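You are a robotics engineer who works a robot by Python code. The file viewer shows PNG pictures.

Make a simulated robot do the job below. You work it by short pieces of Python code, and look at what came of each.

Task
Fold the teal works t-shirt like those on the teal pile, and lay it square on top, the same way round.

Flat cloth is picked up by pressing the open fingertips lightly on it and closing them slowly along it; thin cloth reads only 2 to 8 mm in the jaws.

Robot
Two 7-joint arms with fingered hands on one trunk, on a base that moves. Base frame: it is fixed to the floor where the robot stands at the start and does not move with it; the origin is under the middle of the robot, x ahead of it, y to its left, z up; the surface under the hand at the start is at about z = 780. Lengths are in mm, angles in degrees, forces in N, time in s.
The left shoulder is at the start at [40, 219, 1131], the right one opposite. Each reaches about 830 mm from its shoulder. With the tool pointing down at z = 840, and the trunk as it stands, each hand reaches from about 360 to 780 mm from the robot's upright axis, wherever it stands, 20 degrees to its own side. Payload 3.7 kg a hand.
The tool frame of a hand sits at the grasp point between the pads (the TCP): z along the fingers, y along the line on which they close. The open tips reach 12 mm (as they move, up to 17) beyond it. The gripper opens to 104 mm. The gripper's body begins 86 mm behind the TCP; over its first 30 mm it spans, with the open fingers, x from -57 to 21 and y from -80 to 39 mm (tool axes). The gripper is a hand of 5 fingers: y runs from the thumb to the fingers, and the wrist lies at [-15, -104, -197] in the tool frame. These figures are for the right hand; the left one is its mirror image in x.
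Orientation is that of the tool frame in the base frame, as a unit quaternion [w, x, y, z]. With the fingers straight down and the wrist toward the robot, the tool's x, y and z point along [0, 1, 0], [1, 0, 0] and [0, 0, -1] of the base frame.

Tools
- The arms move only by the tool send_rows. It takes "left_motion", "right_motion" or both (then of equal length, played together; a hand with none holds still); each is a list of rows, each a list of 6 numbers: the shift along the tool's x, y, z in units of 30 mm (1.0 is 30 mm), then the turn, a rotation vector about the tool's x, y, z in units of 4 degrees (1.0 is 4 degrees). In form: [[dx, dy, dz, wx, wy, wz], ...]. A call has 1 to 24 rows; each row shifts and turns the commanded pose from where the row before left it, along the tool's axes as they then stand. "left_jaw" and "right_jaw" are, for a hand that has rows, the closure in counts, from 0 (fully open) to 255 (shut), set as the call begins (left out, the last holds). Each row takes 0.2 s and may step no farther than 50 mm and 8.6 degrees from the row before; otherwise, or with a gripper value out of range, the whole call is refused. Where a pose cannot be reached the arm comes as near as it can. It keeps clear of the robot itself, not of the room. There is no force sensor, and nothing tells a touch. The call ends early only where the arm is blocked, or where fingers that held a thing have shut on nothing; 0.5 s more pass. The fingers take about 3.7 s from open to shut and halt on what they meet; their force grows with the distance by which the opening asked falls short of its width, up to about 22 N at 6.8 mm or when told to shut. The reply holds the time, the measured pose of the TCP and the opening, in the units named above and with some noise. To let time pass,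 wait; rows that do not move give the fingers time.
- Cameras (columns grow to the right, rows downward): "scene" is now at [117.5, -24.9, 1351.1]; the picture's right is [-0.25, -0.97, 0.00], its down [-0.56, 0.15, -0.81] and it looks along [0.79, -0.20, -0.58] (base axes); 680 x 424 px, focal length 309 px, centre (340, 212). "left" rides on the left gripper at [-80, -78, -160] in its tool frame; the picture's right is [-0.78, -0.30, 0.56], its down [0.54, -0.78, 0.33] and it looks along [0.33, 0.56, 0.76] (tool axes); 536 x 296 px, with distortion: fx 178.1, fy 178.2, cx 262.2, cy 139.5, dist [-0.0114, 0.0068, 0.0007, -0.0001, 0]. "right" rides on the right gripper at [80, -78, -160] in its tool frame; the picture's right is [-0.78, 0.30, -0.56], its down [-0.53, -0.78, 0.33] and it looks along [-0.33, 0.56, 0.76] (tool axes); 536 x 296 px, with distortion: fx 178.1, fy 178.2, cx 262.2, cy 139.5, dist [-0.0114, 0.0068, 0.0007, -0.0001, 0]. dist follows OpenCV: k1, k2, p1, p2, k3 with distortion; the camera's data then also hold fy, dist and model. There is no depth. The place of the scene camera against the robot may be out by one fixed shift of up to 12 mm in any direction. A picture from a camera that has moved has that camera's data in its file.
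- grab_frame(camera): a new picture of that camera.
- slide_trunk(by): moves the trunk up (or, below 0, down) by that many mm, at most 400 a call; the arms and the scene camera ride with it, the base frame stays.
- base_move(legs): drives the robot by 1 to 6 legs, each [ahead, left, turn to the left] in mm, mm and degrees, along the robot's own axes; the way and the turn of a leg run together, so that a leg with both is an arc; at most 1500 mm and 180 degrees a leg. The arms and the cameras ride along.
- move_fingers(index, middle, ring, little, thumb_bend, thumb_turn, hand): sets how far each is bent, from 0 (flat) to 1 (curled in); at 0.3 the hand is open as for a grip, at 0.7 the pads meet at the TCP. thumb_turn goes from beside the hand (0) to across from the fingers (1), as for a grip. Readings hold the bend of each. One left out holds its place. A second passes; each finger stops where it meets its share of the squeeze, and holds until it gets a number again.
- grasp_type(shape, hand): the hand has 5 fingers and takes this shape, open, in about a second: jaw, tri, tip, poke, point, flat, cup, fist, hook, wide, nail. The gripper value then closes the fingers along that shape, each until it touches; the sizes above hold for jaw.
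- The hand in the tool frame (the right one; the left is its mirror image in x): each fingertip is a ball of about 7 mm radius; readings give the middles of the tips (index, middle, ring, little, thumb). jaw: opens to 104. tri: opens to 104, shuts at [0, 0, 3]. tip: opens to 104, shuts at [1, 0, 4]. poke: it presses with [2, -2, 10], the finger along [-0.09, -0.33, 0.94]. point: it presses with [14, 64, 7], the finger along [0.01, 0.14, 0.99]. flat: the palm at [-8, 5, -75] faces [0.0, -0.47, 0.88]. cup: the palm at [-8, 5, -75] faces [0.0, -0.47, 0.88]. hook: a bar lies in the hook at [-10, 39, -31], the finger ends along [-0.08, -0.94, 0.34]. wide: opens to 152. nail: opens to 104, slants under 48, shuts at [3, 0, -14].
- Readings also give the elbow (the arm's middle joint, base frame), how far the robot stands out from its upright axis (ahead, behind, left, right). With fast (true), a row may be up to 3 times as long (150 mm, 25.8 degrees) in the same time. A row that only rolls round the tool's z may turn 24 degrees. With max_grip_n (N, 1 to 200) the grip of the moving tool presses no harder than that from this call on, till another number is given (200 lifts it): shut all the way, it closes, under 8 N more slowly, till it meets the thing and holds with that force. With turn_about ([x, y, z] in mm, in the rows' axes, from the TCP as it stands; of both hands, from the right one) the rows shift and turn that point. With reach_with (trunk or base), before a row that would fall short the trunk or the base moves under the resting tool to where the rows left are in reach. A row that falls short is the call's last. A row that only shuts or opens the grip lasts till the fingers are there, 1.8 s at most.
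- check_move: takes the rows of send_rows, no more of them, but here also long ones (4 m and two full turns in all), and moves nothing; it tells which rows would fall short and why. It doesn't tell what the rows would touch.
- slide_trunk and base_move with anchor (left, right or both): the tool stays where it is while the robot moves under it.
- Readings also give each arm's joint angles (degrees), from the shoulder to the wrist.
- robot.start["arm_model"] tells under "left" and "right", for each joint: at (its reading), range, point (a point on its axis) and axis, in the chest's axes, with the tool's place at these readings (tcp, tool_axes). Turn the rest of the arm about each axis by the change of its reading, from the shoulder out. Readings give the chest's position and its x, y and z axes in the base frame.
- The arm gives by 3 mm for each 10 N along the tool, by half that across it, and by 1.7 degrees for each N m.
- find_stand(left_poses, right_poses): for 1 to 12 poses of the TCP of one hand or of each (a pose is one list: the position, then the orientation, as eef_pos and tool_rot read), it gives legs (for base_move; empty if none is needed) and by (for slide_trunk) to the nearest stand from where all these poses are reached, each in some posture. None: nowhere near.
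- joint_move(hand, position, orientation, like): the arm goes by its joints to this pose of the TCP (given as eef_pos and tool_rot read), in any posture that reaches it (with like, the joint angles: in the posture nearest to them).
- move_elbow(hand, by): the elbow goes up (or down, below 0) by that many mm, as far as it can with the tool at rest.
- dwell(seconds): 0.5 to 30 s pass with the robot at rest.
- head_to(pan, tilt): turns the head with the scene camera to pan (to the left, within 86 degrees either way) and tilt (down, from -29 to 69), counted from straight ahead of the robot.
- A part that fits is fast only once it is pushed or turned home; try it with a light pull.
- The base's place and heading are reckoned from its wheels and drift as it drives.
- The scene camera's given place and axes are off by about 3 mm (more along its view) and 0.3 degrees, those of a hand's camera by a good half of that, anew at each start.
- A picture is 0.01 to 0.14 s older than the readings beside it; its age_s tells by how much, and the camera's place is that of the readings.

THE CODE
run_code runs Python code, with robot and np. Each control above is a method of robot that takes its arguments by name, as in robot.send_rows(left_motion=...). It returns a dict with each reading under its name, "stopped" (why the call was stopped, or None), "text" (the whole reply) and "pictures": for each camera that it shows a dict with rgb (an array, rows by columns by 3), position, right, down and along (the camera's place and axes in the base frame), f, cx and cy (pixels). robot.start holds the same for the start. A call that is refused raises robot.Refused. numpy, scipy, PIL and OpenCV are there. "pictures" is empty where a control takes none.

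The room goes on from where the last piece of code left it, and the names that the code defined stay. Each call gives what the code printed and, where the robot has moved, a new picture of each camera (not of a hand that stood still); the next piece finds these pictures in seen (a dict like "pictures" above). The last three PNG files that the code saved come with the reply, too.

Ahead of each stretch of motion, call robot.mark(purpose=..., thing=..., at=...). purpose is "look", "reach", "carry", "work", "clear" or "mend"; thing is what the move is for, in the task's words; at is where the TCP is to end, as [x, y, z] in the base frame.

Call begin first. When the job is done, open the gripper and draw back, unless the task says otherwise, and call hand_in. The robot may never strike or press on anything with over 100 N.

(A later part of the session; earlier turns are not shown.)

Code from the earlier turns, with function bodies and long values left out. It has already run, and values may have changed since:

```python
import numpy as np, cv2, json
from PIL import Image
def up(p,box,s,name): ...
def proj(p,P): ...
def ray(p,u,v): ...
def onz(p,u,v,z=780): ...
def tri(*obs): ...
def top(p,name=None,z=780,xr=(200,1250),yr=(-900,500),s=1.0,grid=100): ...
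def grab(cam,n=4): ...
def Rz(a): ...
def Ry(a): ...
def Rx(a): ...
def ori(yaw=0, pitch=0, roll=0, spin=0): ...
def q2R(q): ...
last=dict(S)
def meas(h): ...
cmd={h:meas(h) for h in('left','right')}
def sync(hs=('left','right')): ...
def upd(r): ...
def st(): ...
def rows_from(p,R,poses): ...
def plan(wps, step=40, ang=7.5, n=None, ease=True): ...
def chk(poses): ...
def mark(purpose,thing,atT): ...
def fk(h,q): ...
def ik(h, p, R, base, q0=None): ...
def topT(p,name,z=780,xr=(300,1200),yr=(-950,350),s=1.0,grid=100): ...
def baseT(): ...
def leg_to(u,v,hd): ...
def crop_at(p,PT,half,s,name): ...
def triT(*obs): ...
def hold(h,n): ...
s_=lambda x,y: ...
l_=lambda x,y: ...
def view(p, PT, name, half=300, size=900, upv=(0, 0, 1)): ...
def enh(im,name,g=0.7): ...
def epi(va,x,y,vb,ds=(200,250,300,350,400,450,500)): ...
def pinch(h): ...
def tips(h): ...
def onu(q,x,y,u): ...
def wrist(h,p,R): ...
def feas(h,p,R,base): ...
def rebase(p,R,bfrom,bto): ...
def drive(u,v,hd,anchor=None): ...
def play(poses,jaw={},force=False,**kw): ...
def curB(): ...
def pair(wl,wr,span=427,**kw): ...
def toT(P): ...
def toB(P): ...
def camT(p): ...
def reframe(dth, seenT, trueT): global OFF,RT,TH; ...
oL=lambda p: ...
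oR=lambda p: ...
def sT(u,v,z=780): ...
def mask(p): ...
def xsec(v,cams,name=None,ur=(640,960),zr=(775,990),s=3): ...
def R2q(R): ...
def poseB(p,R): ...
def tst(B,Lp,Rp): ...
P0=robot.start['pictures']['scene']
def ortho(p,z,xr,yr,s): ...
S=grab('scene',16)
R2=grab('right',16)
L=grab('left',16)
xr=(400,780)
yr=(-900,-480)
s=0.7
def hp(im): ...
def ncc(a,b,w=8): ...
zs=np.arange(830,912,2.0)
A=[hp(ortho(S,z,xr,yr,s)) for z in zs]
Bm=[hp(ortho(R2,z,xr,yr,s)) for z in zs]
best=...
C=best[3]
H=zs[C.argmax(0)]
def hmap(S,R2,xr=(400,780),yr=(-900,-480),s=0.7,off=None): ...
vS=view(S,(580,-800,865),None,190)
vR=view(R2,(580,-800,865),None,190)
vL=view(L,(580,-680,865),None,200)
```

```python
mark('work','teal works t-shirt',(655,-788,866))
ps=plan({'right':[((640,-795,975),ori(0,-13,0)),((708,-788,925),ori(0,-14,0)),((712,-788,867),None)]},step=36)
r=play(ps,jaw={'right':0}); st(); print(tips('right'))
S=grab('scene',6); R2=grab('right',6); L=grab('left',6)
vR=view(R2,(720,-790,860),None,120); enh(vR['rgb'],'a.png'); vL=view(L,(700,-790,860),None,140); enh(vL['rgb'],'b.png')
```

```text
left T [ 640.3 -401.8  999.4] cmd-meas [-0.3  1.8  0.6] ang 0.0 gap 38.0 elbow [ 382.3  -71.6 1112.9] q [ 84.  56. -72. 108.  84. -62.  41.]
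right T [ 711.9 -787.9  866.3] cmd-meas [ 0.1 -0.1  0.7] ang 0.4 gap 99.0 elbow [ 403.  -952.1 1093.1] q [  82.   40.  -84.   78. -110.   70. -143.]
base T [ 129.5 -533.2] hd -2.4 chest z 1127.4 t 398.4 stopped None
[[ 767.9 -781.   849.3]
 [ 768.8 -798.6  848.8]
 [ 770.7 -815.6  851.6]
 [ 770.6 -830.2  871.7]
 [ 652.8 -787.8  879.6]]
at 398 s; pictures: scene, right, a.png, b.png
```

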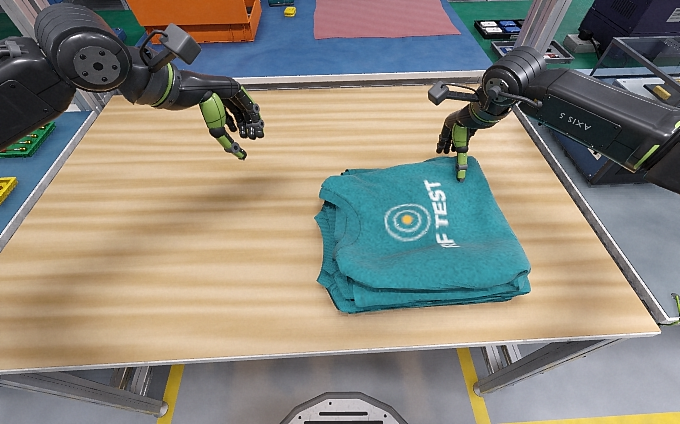

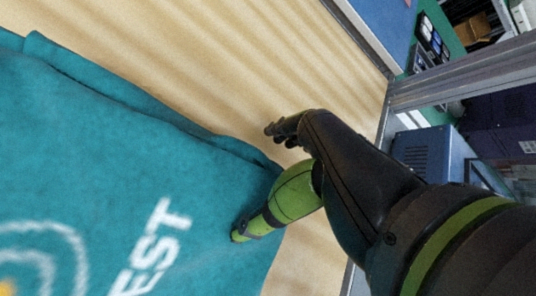

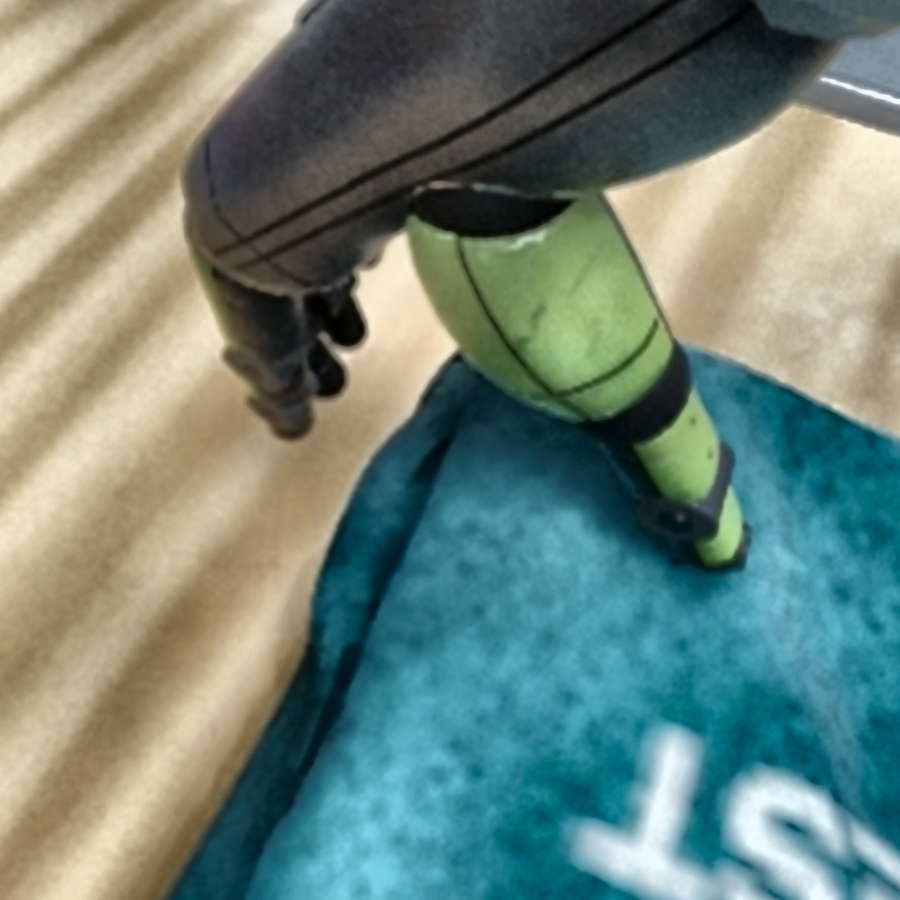

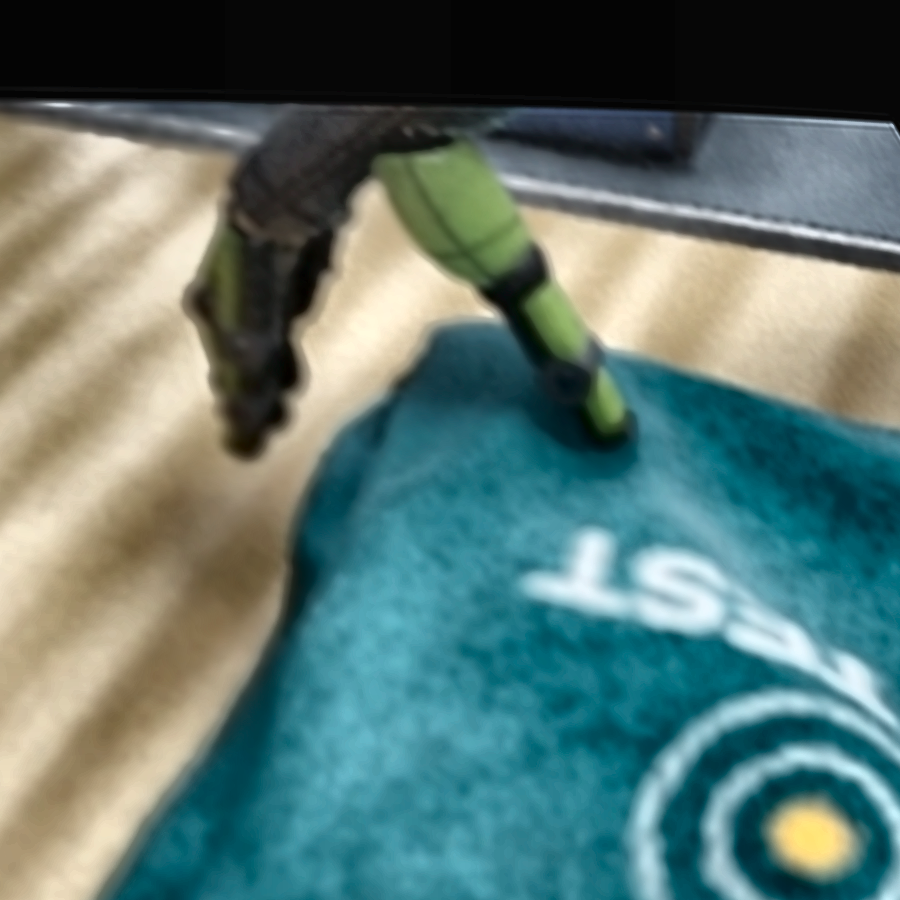

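```python
ps=plan({'right':[((655,-788,867),None)]},step=11)
r=play(ps); st(); print(tips('right'))
S=grab('scene',6); R2=grab('right',6); L=grab('left',6)
topT(S,'t.png',860,(350,800),(-950,-400),2,50)
vR=view(R2,(690,-790,860),None,120); enh(vR['rgb'],'a.png'); vL=view(L,(640,-760,860),None,180); enh(vL['rgb'],'b.png')
```

```text
left T [ 640.3 -402.   999.3] cmd-meas [-0.3  2.   0.7] ang 0.0 gap 38.0 elbow [ 382.3  -71.6 1112.9] q [ 84.  56. -72. 108.  84. -62.  41.]
right T [ 655.5 -788.   866.7] cmd-meas [-0.5 -0.   0.3] ang 0.4 gap 99.0 elbow [ 371.1 -987.5 1097. ] q [  82.   49.  -86.   94. -112.   71. -134.]
base T [ 129.5 -533.2] hd -2.4 chest z 1127.4 t 400.1 stopped None
[[ 711.6 -781.1  849.9]
 [ 713.1 -799.   848.9]
 [ 714.4 -815.7  852.1]
 [ 714.2 -830.3  872.1]
 [ 596.4 -787.9  879.8]]
at 400 s; pictures: scene, right, t.png, a.png, b.png
```

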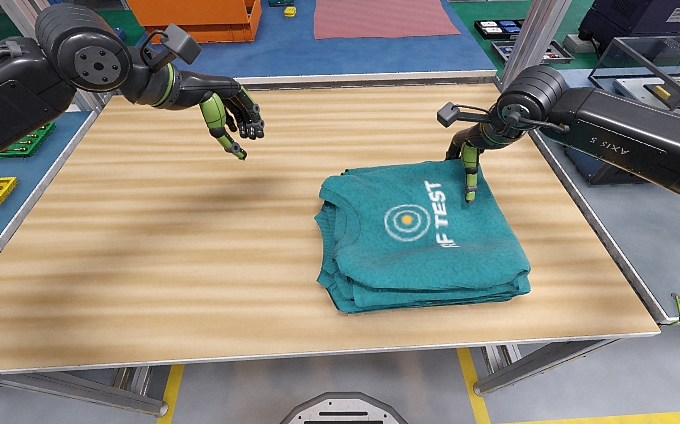

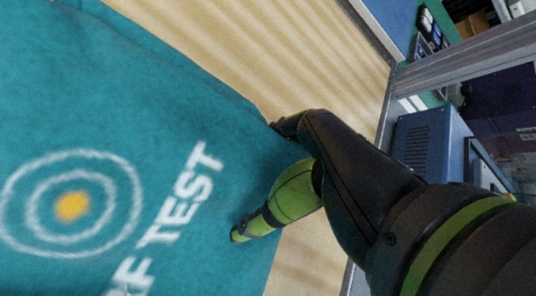

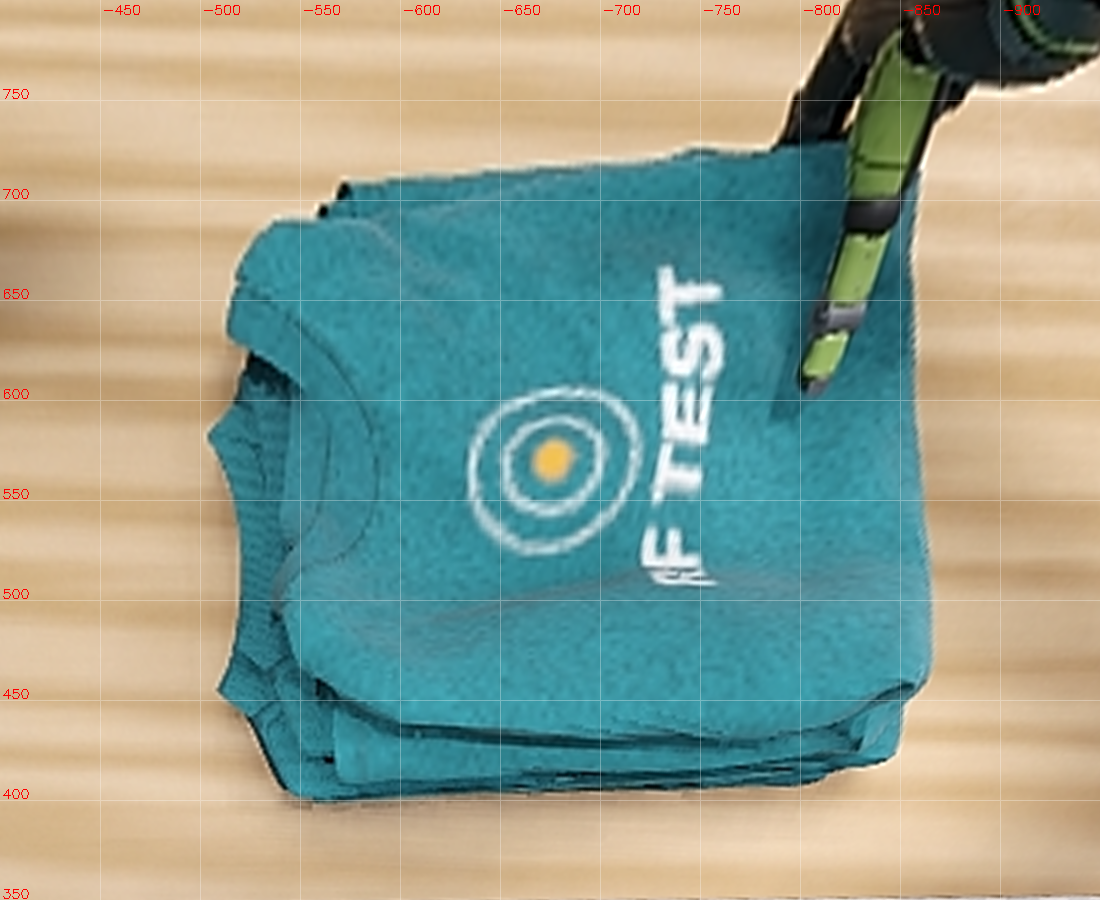

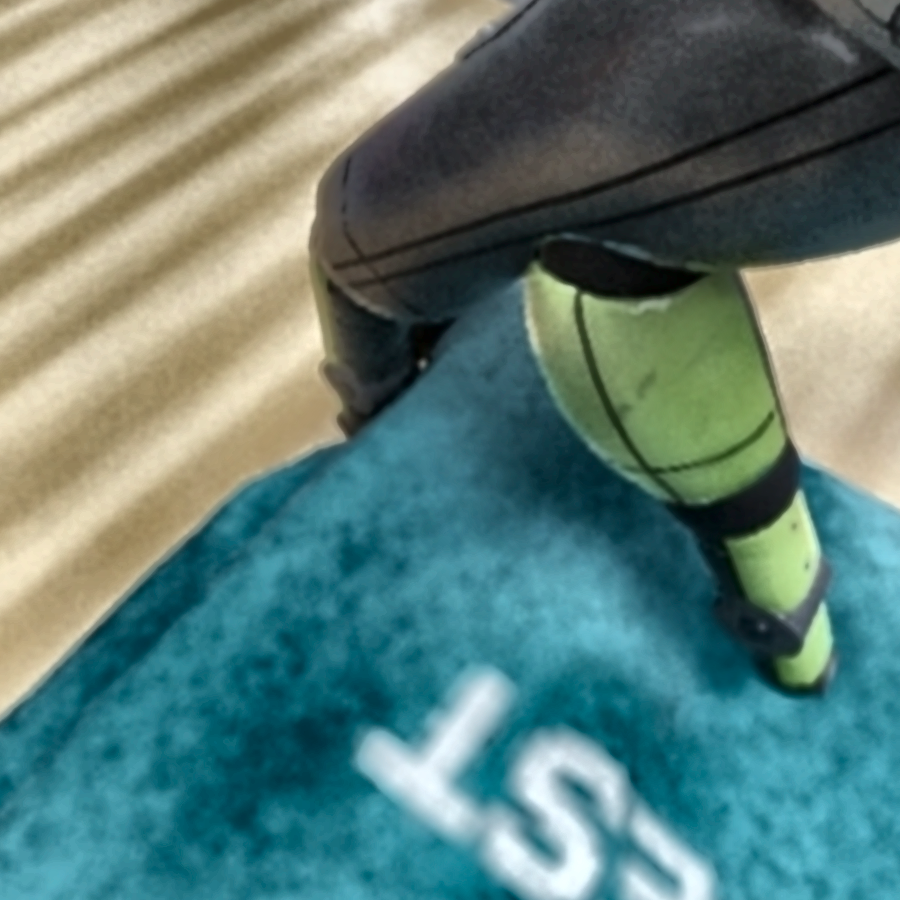

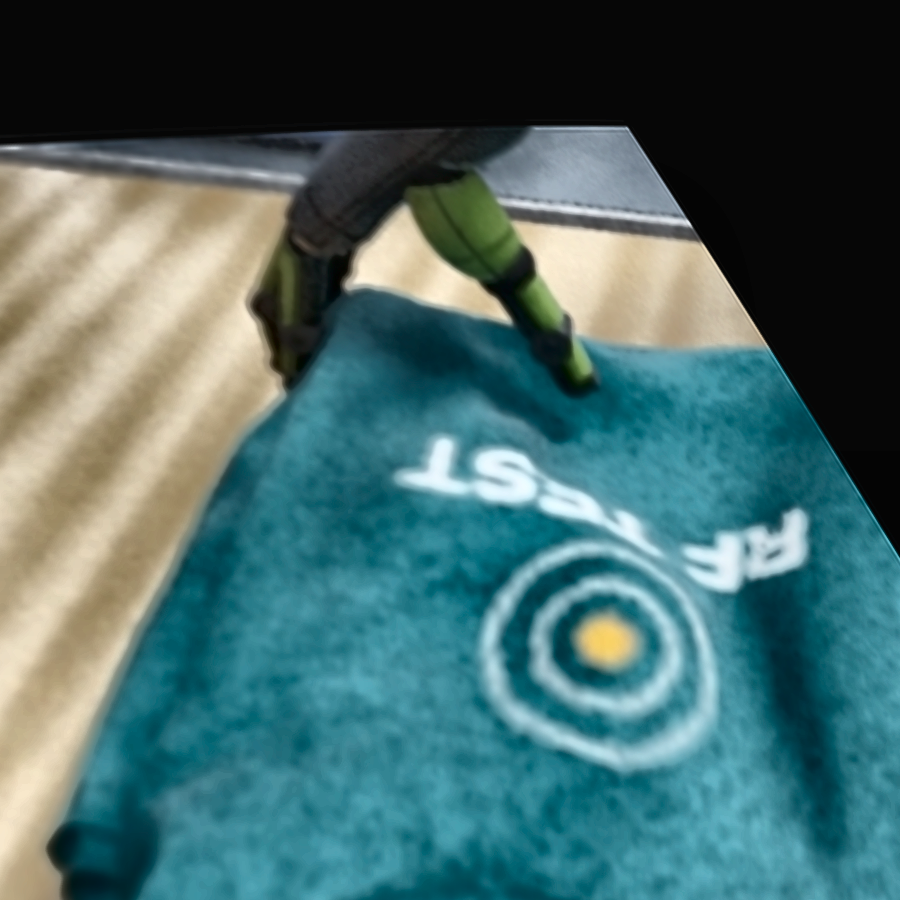

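```python
mark('clear','teal works t-shirt',(520,-850,1030))
ps=plan({'right':[((672,-788,876),None),((678,-795,930),None),((600,-825,1005),ori(0,-12,0)),((520,-850,1030),ori(0,-10,0))]},step=36)
r=play(ps); st()
S=grab('scene',16); R2=grab('right',16); L=grab('left',10)
topT(S,'t.png',860,(350,800),(-950,-400),2,50)
topT(R2,'b.png',860,(350,800),(-950,-400),2,50)
vL=view(L,(580,-680,865),None,200); enh(vL['rgb'],'a.png')
hmap(S,R2,off=(0,-3))
```

```text
left T [ 640.4 -402.3  999.3] cmd-meas [-0.4  2.3  0.7] ang 0.0 gap 38.0 elbow [ 382.9  -72.9 1113. ] q [ 84.  56. -72. 107.  84. -62.  41.]
right T [ 520.6 -850.1 1029.5] cmd-meas [-0.6  0.1  0.5] ang 0.2 gap 98.8 elbow [  250.3 -1056.7  1145.9] q [  97.   74.  -73.  122.  -96.   90. -135.]
base T [ 129.5 -533.2] hd -2.4 chest z 1127.5 t 402.5 stopped None
(np.float32(0.5120203), 0, -3)
     -520 -550 -580 -610 -640 -670 -700 -730 -760 -790 -820 -850 -880
 740    .    .  844  846  842  914  914  914  914  914  914  914  914
 720    .    .  844  848  844  860  872  868  870  880  880  914  914
 700    .    .  844  852  848    .  872  870  872  882  882  912  912
 680    .    .    .  860    .  868  874  874  876  884    .  832  830
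 660    .    .  864  862  864  868  876  876  876  878    .  832  830
 640    .  858  862  862  862  866  876  876  874  874  872    .  830
 620    .  840  856  860  856  856  876  874  872  862  860  834  832
 600    .    .  850  858  858  858  868  870  866  852  858  836  836
 580    .    .  844  858  858  862  868  866  854  848  858  842  840
 560    .    .  844  856  856  858  868  860  850  846  858  844  844
 540    .    .  844  854  852  852  848  848  846  846  856  848  848
 520    .    .  852  846  850  848  848  846  844    .    .  854  854
 500    .    .    .    .    .  850    .  862  862    .    .  860  886
 480    .  838    .    .    .    .    .  864    .    .    .    .  858
 460    .  840    .    .  860    .    .    .  856    .  888    .  898
 440    .    .    .    .  860  856  854  856  856  858  888    .  900
 420    .    .    .    .  860  856  854  856  856    .    .  826    .
at 402 s; pictures: scene, right, t.png, b.png, a.png
```

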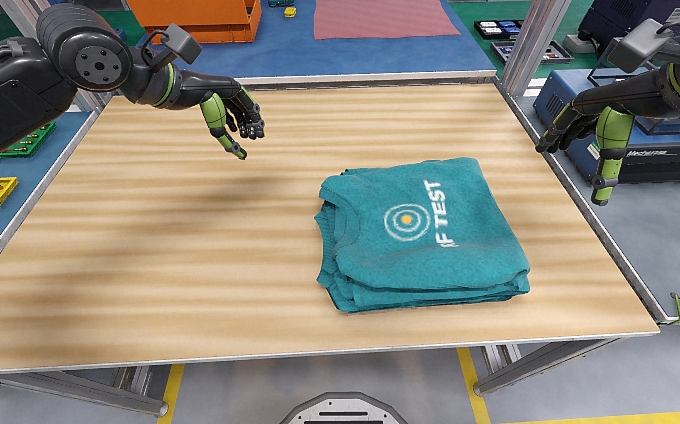

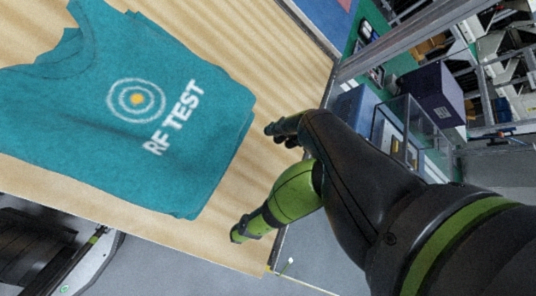

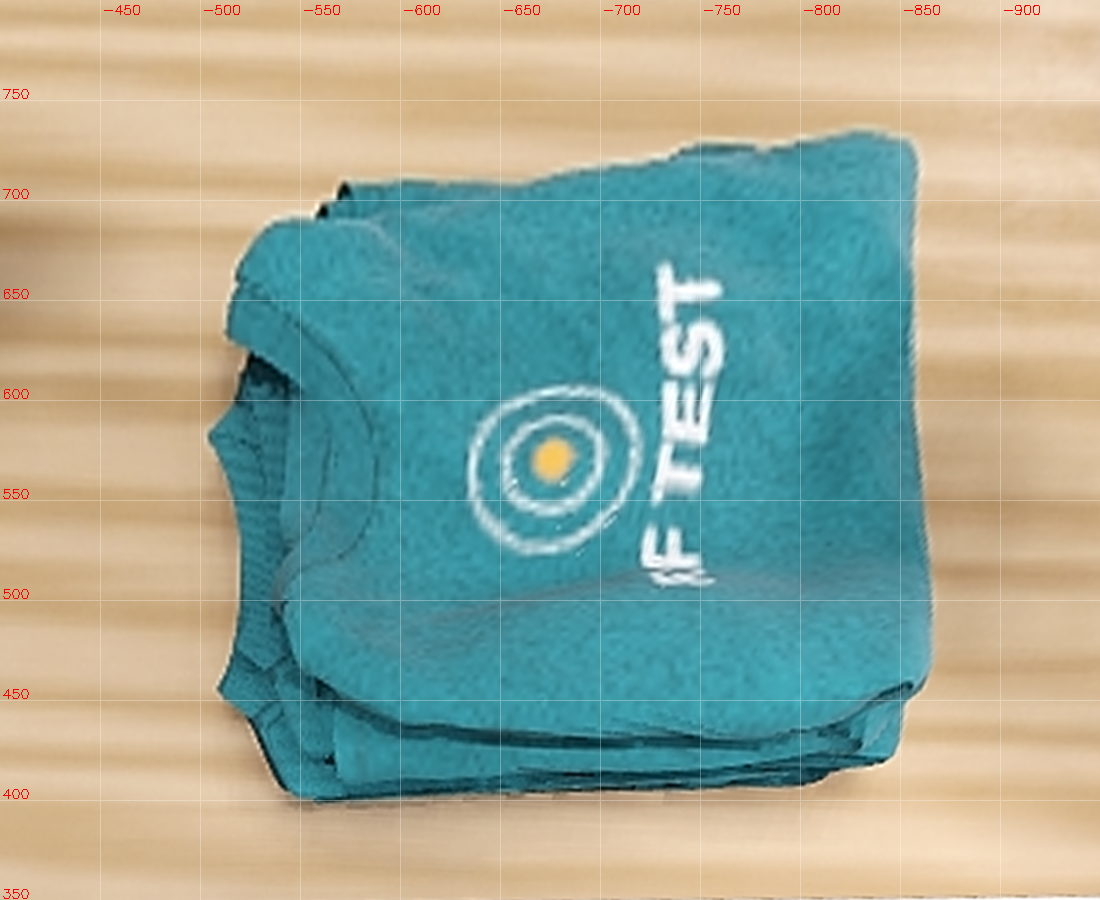

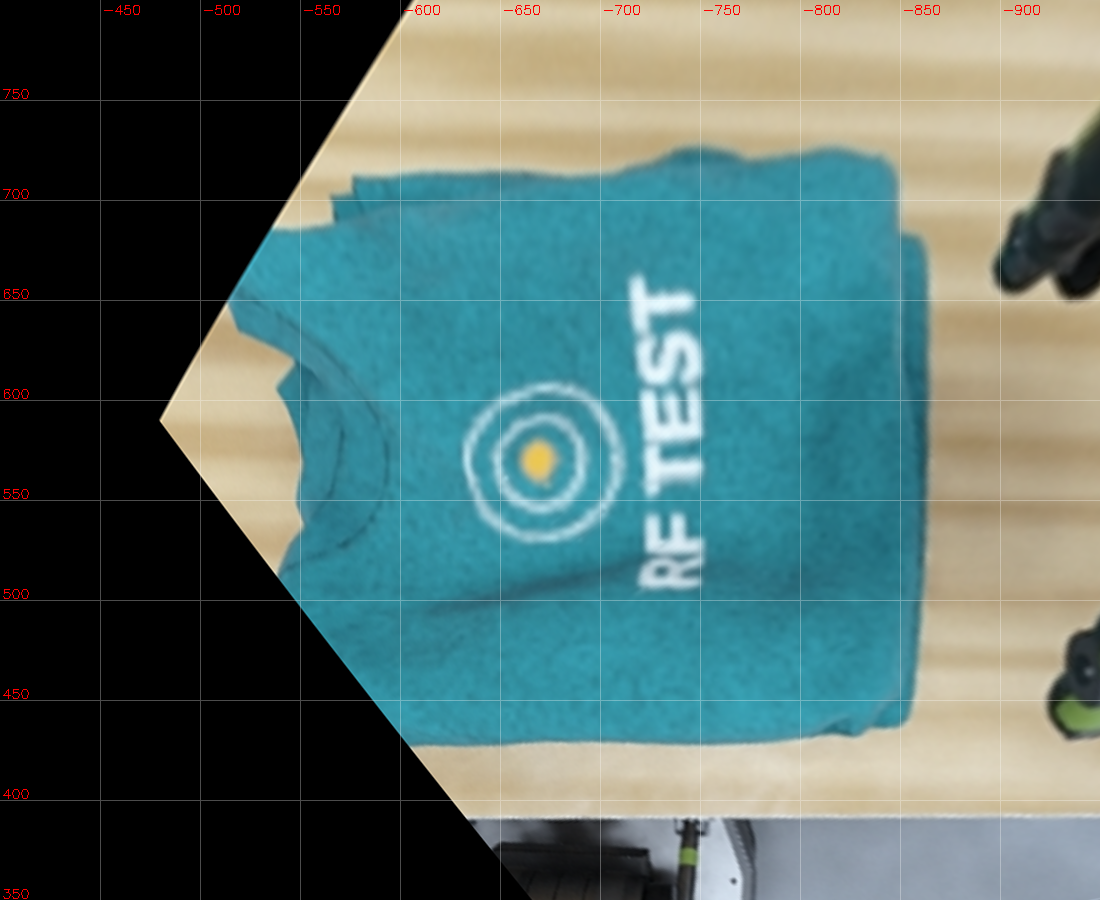

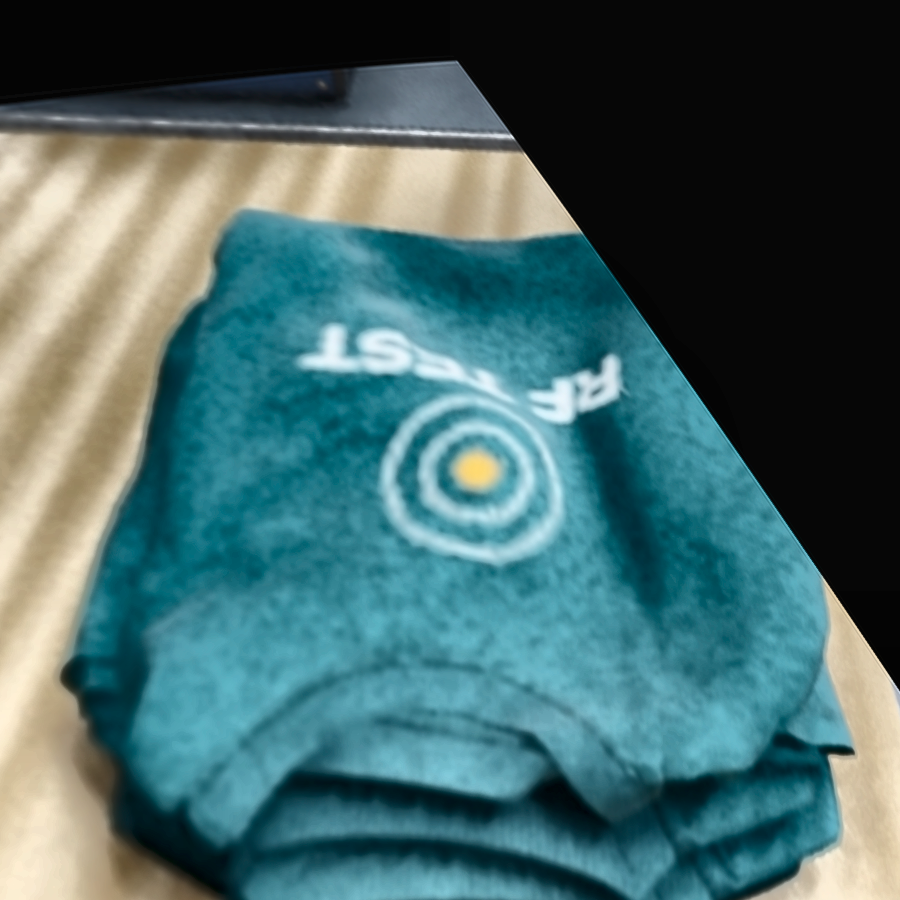

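```python
Rp=ori(-85,24,0); palm=np.array([18,5,-75.])
def tcp_for(palmT,R): return np.array(palmT,float)-R@palm
qL=np.array(last['left_joint angles'])
for P,R in (((468,-728,905),Rp),((468,-728,865),Rp),((665,-735,865),ori(-65,24,0))):
    p=tcp_for(P,R); print(p.round(),ik('left',p,R,curB(),qL), 'wrist',(p+R@[15,-104,-197]).round(),'cam',(p+R@[-80,-78,-160]).round(),'tip',(p+R@[10,106,-22]).round())
ps=plan({'left':[(tcp_for((500,-600,975),ori(-60,18,-5)),ori(-60,18,-5)),(tcp_for((468,-728,925),Rp),Rp),(tcp_for((468,-728,868),Rp),None)]},step=38)
print(len(ps['left']),chk(ps)[:400])
```

```text
[ 452. -755.  834.] (array([ 60.2,  11.2, -89.2, 103.5,  45.4, -32.1,  17.4]), 0.0, array([ 451.8, -285.5,  972.5])) wrist [ 452. -580.  972.] cam [ 361. -627.  949.] tip [ 470. -842.  898.]
[ 452. -755.  794.] (array([ 56.1,  10.9, -91. ,  99.2,  43.7, -27.9,  14.2]), 0.0, array([ 439.5, -286.3,  952.4])) wrist [ 452. -580.  932.] cam [ 361. -627.  909.] tip [ 470. -842.  858.]
[ 660. -766.  794.] (array([ 65.9,   0.4, -90.9,  62.2,  63.9, -17.3,   5.6]), 0.0, array([ 465.1, -345.9,  998.9])) wrist [ 599. -601.  932.] cam [ 530. -676.  909.] tip [ 706. -842.  858.]
15 every row is in reach
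left fingertips at the last pose, as now bent (base frame): [[664.0, -618.0, 804.0], [680.0, -612.0, 804.0], [694.0, -604.0, 808.0], [707.0, -595.0, 820.0], [651.0, -571.0, 783.0]]
at 402 s; pictures: scene
```

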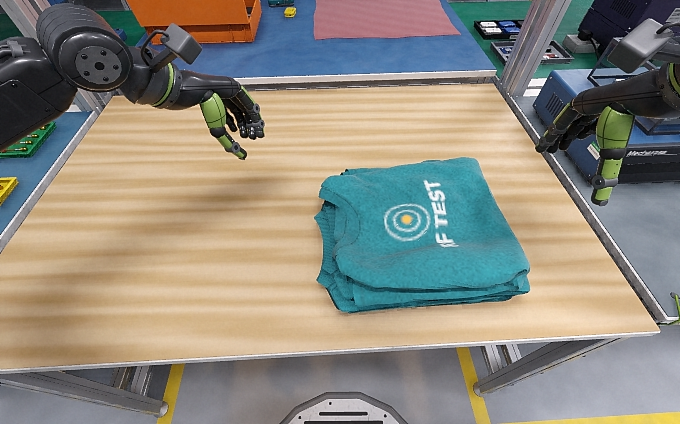

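```python
mark('work','teal works t-shirt',tcp_for((468,-728,868),Rp))
r=upd(robot.grasp_type(shape='flat',hand='left'))
T=np.array(last['left_fingertips']); print(T)
p=tcp_for((468,-728,868),Rp); print((p+T@Rp.T).round())
```

```text
[[-10.5  91.8 -20.1]
 [ 10.3 104.3 -17.5]
 [ 32.1  94.2 -20.1]
 [ 52.9  69.  -30.4]
 [-45.7  53.7 -46.1]]
[[ 448. -832.  853.]
 [ 470. -842.  856.]
 [ 491. -830.  854.]
 [ 509. -801.  853.]
 [ 409. -790.  861.]]
at 403 s; pictures: scene, left
```

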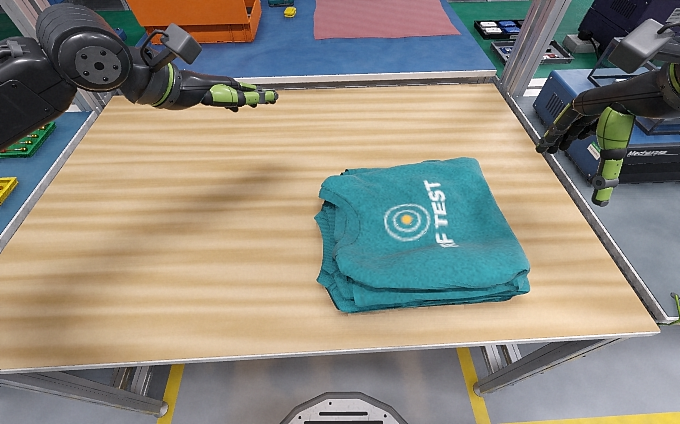

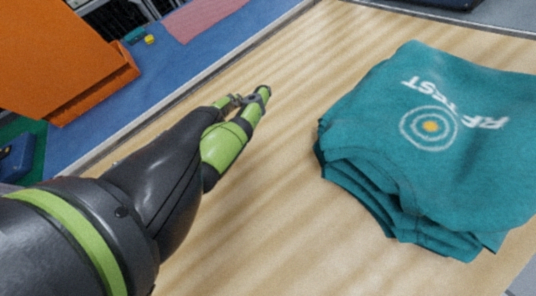

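```python
Rp=ori(-85,29,0); Rm=ori(-55,20,-8)
ps=plan({'left':[(tcp_for((520,-570,1010),Rm),Rm),(tcp_for((466,-730,945),Rp),Rp),(tcp_for((466,-730,905),Rp),None)]},step=38)
ps2=ps['left']+[(tcp_for((466,-730,z),Rp),Rp) for z in (893,883,876)]
r=play({'left':ps2}); st(); print(tips('left'))
S=grab('scene',6); R2=grab('right',6)
```

```text
left T [ 451.9 -763.8  807.7] cmd-meas [-1.1  0.4  0.3] ang 0.1 gap 0.0 elbow [ 454.2 -284.6  972. ] q [ 61.  11. -96. 100.  34. -20.  29.]
right T [ 519.7 -851.1 1029.1] cmd-meas [0.3 1.1 0.9] ang 0.3 gap 98.8 elbow [  251.2 -1056.1  1146.1] q [  97.   74.  -73.  122.  -95.   90. -135.]
base T [ 129.5 -533.2] hd -2.4 chest z 1126.6 t 407.7 stopped None
[[ 446.9 -837.2  874.6]
 [ 469.5 -844.8  876.4]
 [ 490.8 -833.6  875.5]
 [ 511.1 -807.8  876.3]
 [ 414.3 -793.7  876.2]]
at 408 s; pictures: scene, left
```

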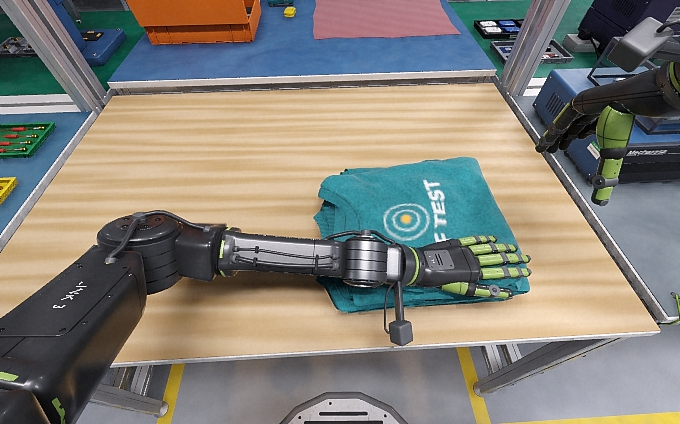

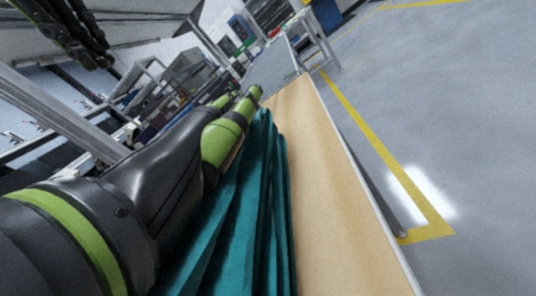

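```python
for z in (866,858):
    r=play({'left':[(tcp_for((466,-730,z),Rp),Rp)]}); e=meas('left')[0][2]-cmd['left'][0][2]; print(z,e,tips('left')[:,2])
    if e>2: break
Rf=ori(-68,29,0)
ps=plan({'left':[(tcp_for((466,-730,900),Rp),Rp),(tcp_for((520,-725,950),Rp),Rp),(tcp_for((640,-735,950),Rf),Rf)]},step=32)
r=play(ps); st(); print(tips('left'))
S=grab('scene',12); R2=grab('right',12)
topT(S,'t.png',860,(350,800),(-950,-400),2,50)
Image.fromarray(S['rgb'][130:330,290:560]).resize((1080,800),Image.LANCZOS).save('c.png')
```

```text
866 1.1205261366864079 [867.9 867.8 866.9 867.7 867.5]
858 2.3205261366863397 [860.8 862.5 860.3 860.9 860.5]
left T [ 636.5 -771.6  881.7] cmd-meas [-1.2  0.2  0.3] ang 0.3 gap 0.0 elbow [ 489.9 -317.6 1065. ] q [ 79.   6. -98.  77.  53. -15.  31.]
right T [ 519.7 -851.2 1029.1] cmd-meas [0.3 1.2 0.9] ang 0.2 gap 98.8 elbow [  251.2 -1056.1  1146.1] q [  97.   74.  -73.  122.  -95.   90. -135.]
base T [ 129.5 -533.2] hd -2.4 chest z 1126.6 t 411.6 stopped None
[[ 652.8 -843.1  949.5]
 [ 676.9 -845.2  950.4]
 [ 694.8 -828.4  949.4]
 [ 706.1 -796.9  949.9]
 [ 609.3 -811.4  950.1]]
at 412 s; pictures: scene, left, t.png, c.png
```

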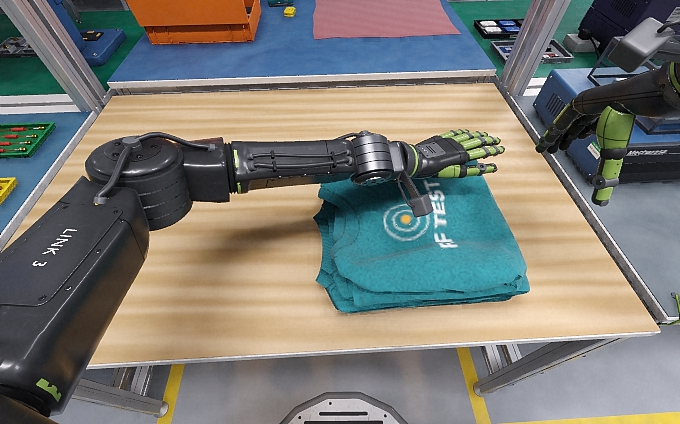

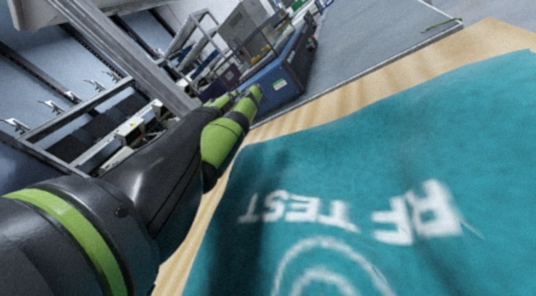

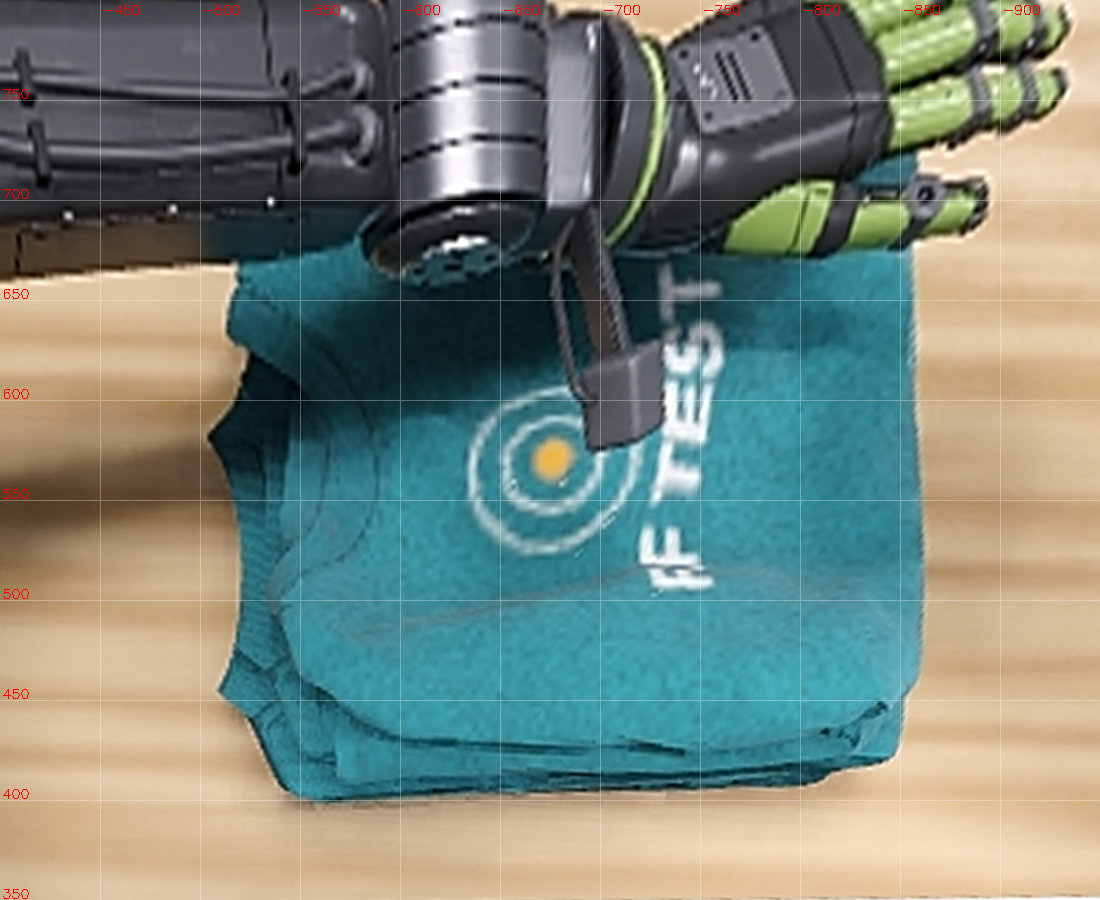

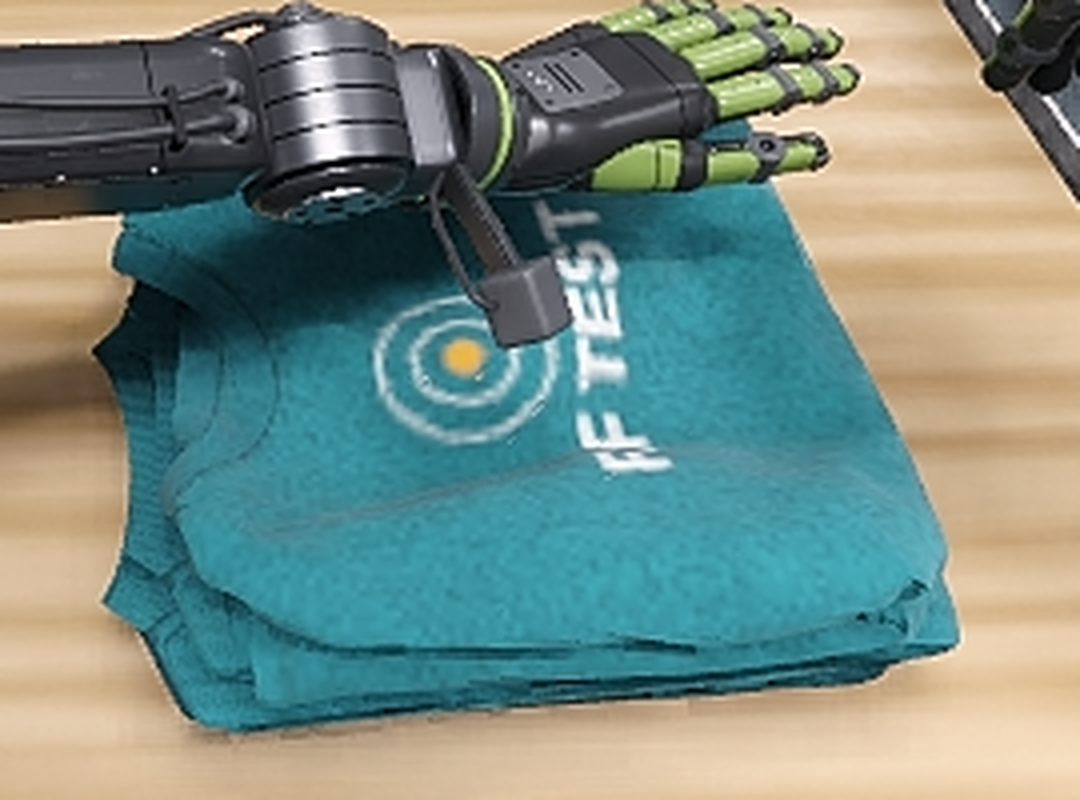

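```python
mark('work','teal works t-shirt',tcp_for((642,-733,862),Rf))
r=play({'left':[(tcp_for((642,-733,z),Rf),Rf) for z in (932,908,890,877,868)]}); e=meas('left')[0][2]-cmd['left'][0][2]; print(e)
if e<2:
    r=play({'left':[(tcp_for((642,-733,860),Rf),Rf)]}); print(meas('left')[0][2]-cmd['left'][0][2])
Re=ori(-30,22,0)
mark('clear','teal works t-shirt',(560,-330,960))
ps=plan({'left':[(tcp_for((642,-733,905),Rf),Rf),(tcp_for((620,-640,985),ori(-58,27,0)),ori(-58,27,0)),((560,-330,960),Re)]},step=40)
r=play(ps); st(); print(tips('left'))
S=grab('scene',16); R2=grab('right',16); L=grab('left',10)
topT(S,'t.png',856,(350,800),(-950,-400),2,50)
topT(R2,'b.png',856,(350,800),(-950,-400),2,50)
Image.fromarray(S['rgb'][130:330,290:560]).resize((1080,800),Image.LANCZOS).save('c.png')
hmap(S,R2,off=(0,-3))
```

```text
0.4205261366863624
2.520526136686385
left T [ 560.8 -329.5  959.2] cmd-meas [-0.8 -0.5  0.8] ang 0.2 gap 0.0 elbow [ 235.1   -2.8 1117.3] q [ 69.  86. -75. 138.  48. -37.  44.]
right T [ 519.9 -850.1 1029.6] cmd-meas [0.1 0.1 0.4] ang 0.3 gap 98.8 elbow [  251.2 -1056.1  1146.1] q [  97.   74.  -73.  121.  -95.   90. -135.]
base T [ 129.5 -533.2] hd -2.4 chest z 1126.6 t 418.0 stopped None
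[[ 623.9 -379.7 1018.3]
 [ 644.5 -364.5 1012. ]
 [ 647.3 -341.4 1018.2]
 [ 635.  -310.9 1017.1]
 [ 570.1 -381.3 1023.7]]
(np.float32(0.5190421), 0, -3)
     -520 -550 -580 -610 -640 -670 -700 -730 -760 -790 -820 -850 -880
 740    .    .  844  844  840  914  914  914  914  914  914  914  914
 720    .    .  844  846  842  866  868  864  862  866  868  864  914
 700    .    .  846  850  846    .  870  870  868  868  870  910  910
 680    .    .    .  860    .  866  870  870  872  872  874  840  836
 660    .    .  864  862  864  866  870  870  870  868  870  836  834
 640    .  860  862  862  862  862  868  868  868  866  866  832  830
 620    .    .  856  860  854  854  862  864  864  866  858  834  834
 600    .  840  848  858  856  856  864  860  860  850  854  838  836
 580    .    .  844  858  858  860  866  862  858  848  860  842  840
 560    .    .  844  856  856  858  868  862  852  846  858  844  842
 540    .    .  844  854  854  852  848  848  846  846  854  846  846
 520    .    .  850  844  852  850  846    .    .    .  854  848    .
 500    .  840    .    .    .  850  862  860  860    .    .  852  850
 480    .  836    .    .    .    .  868  862    .    .    .  852  852
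 460    .  838    .    .    .    .    .    .    .    .    .    .  838
 440    .    .    .    .  854  850  850  850  848    .    .    .  898
 420    .    .    .    .  854  850  914  914    .    .    .    .    .
at 418 s; pictures: scene, left, t.png, b.png, c.png
```

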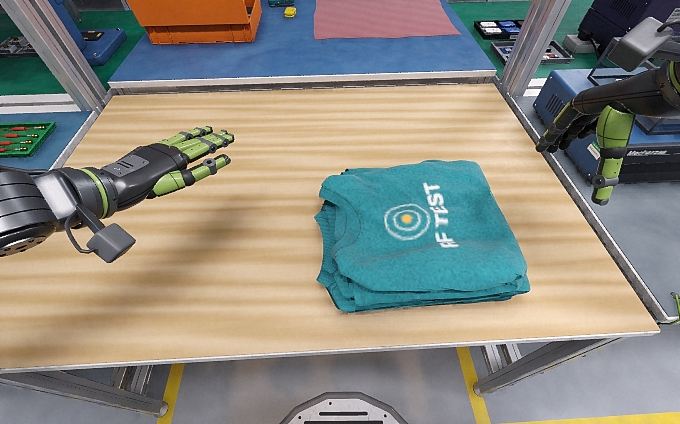

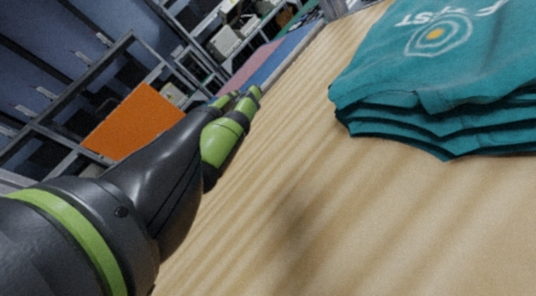

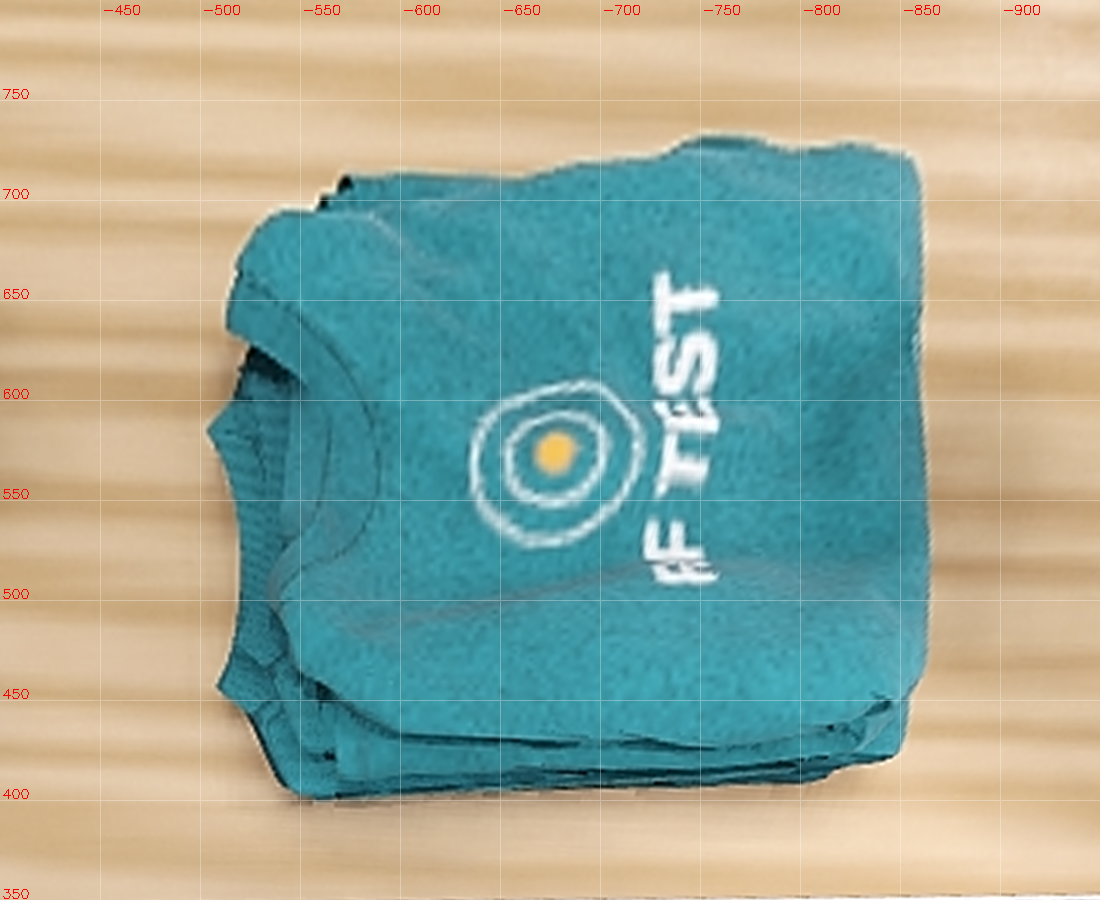

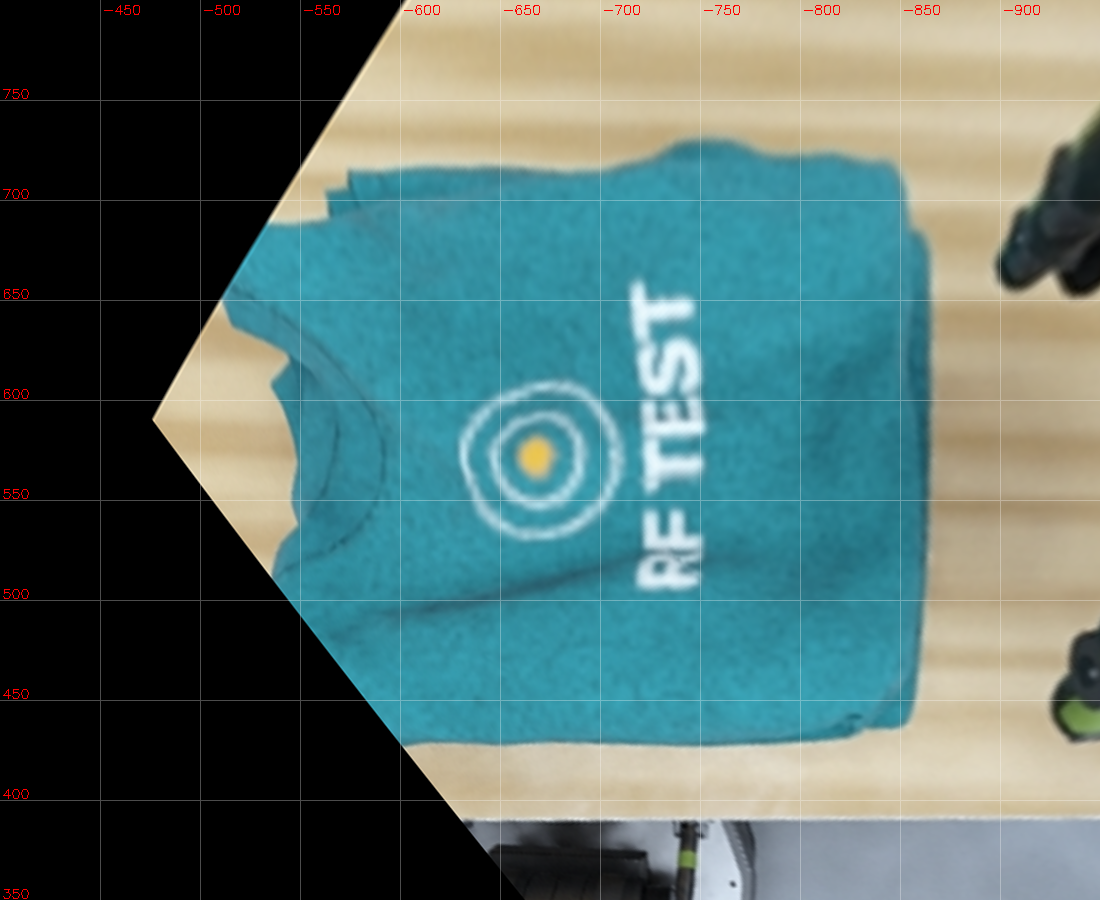

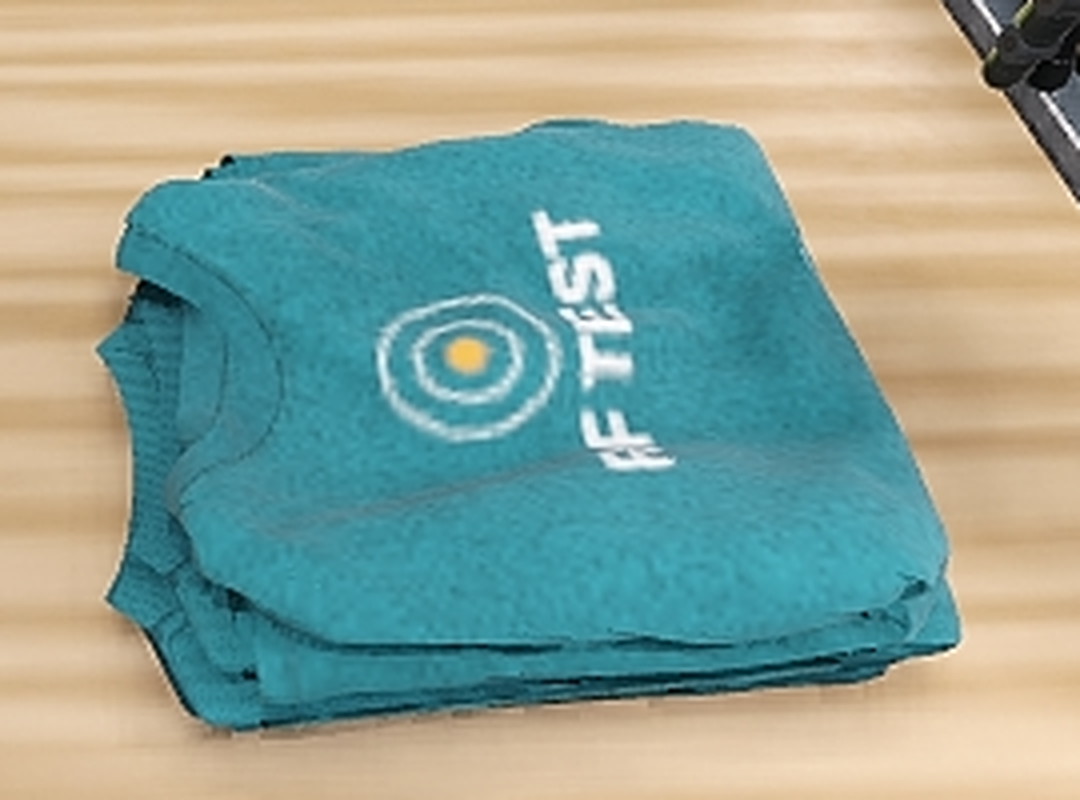

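```python
mark('clear','teal works t-shirt',(490,-960,1050))
r=upd(robot.grasp_type(shape='jaw',hand='left'))
r=play(plan({'right':[((490,-960,1050),None)]},step=36)); st()
S=grab('scene',12)
Image.fromarray(S['rgb']).resize((1360,848),Image.LANCZOS).save('s.png')
topT(S,'t.png',856,(350,800),(-950,-400),2,50)
```

```text
left T [ 559.6 -330.   958.7] cmd-meas [0.4 0.  1.3] ang 0.2 gap 101.8 elbow [ 235.1   -2.8 1117.3] q [ 69.  86. -75. 138.  48. -37.  45.]
right T [ 489.1 -960.4 1049.6] cmd-meas [0.9 0.4 0.4] ang 0.3 gap 98.8 elbow [  172.5 -1070.2  1137. ] q [  96.   88.  -69.  113.  -90.   90. -157.]
base T [ 129.5 -533.2] hd -2.4 chest z 1126.6 t 420.5 stopped None
at 420 s; pictures: scene, right, left, s.png, t.png
```

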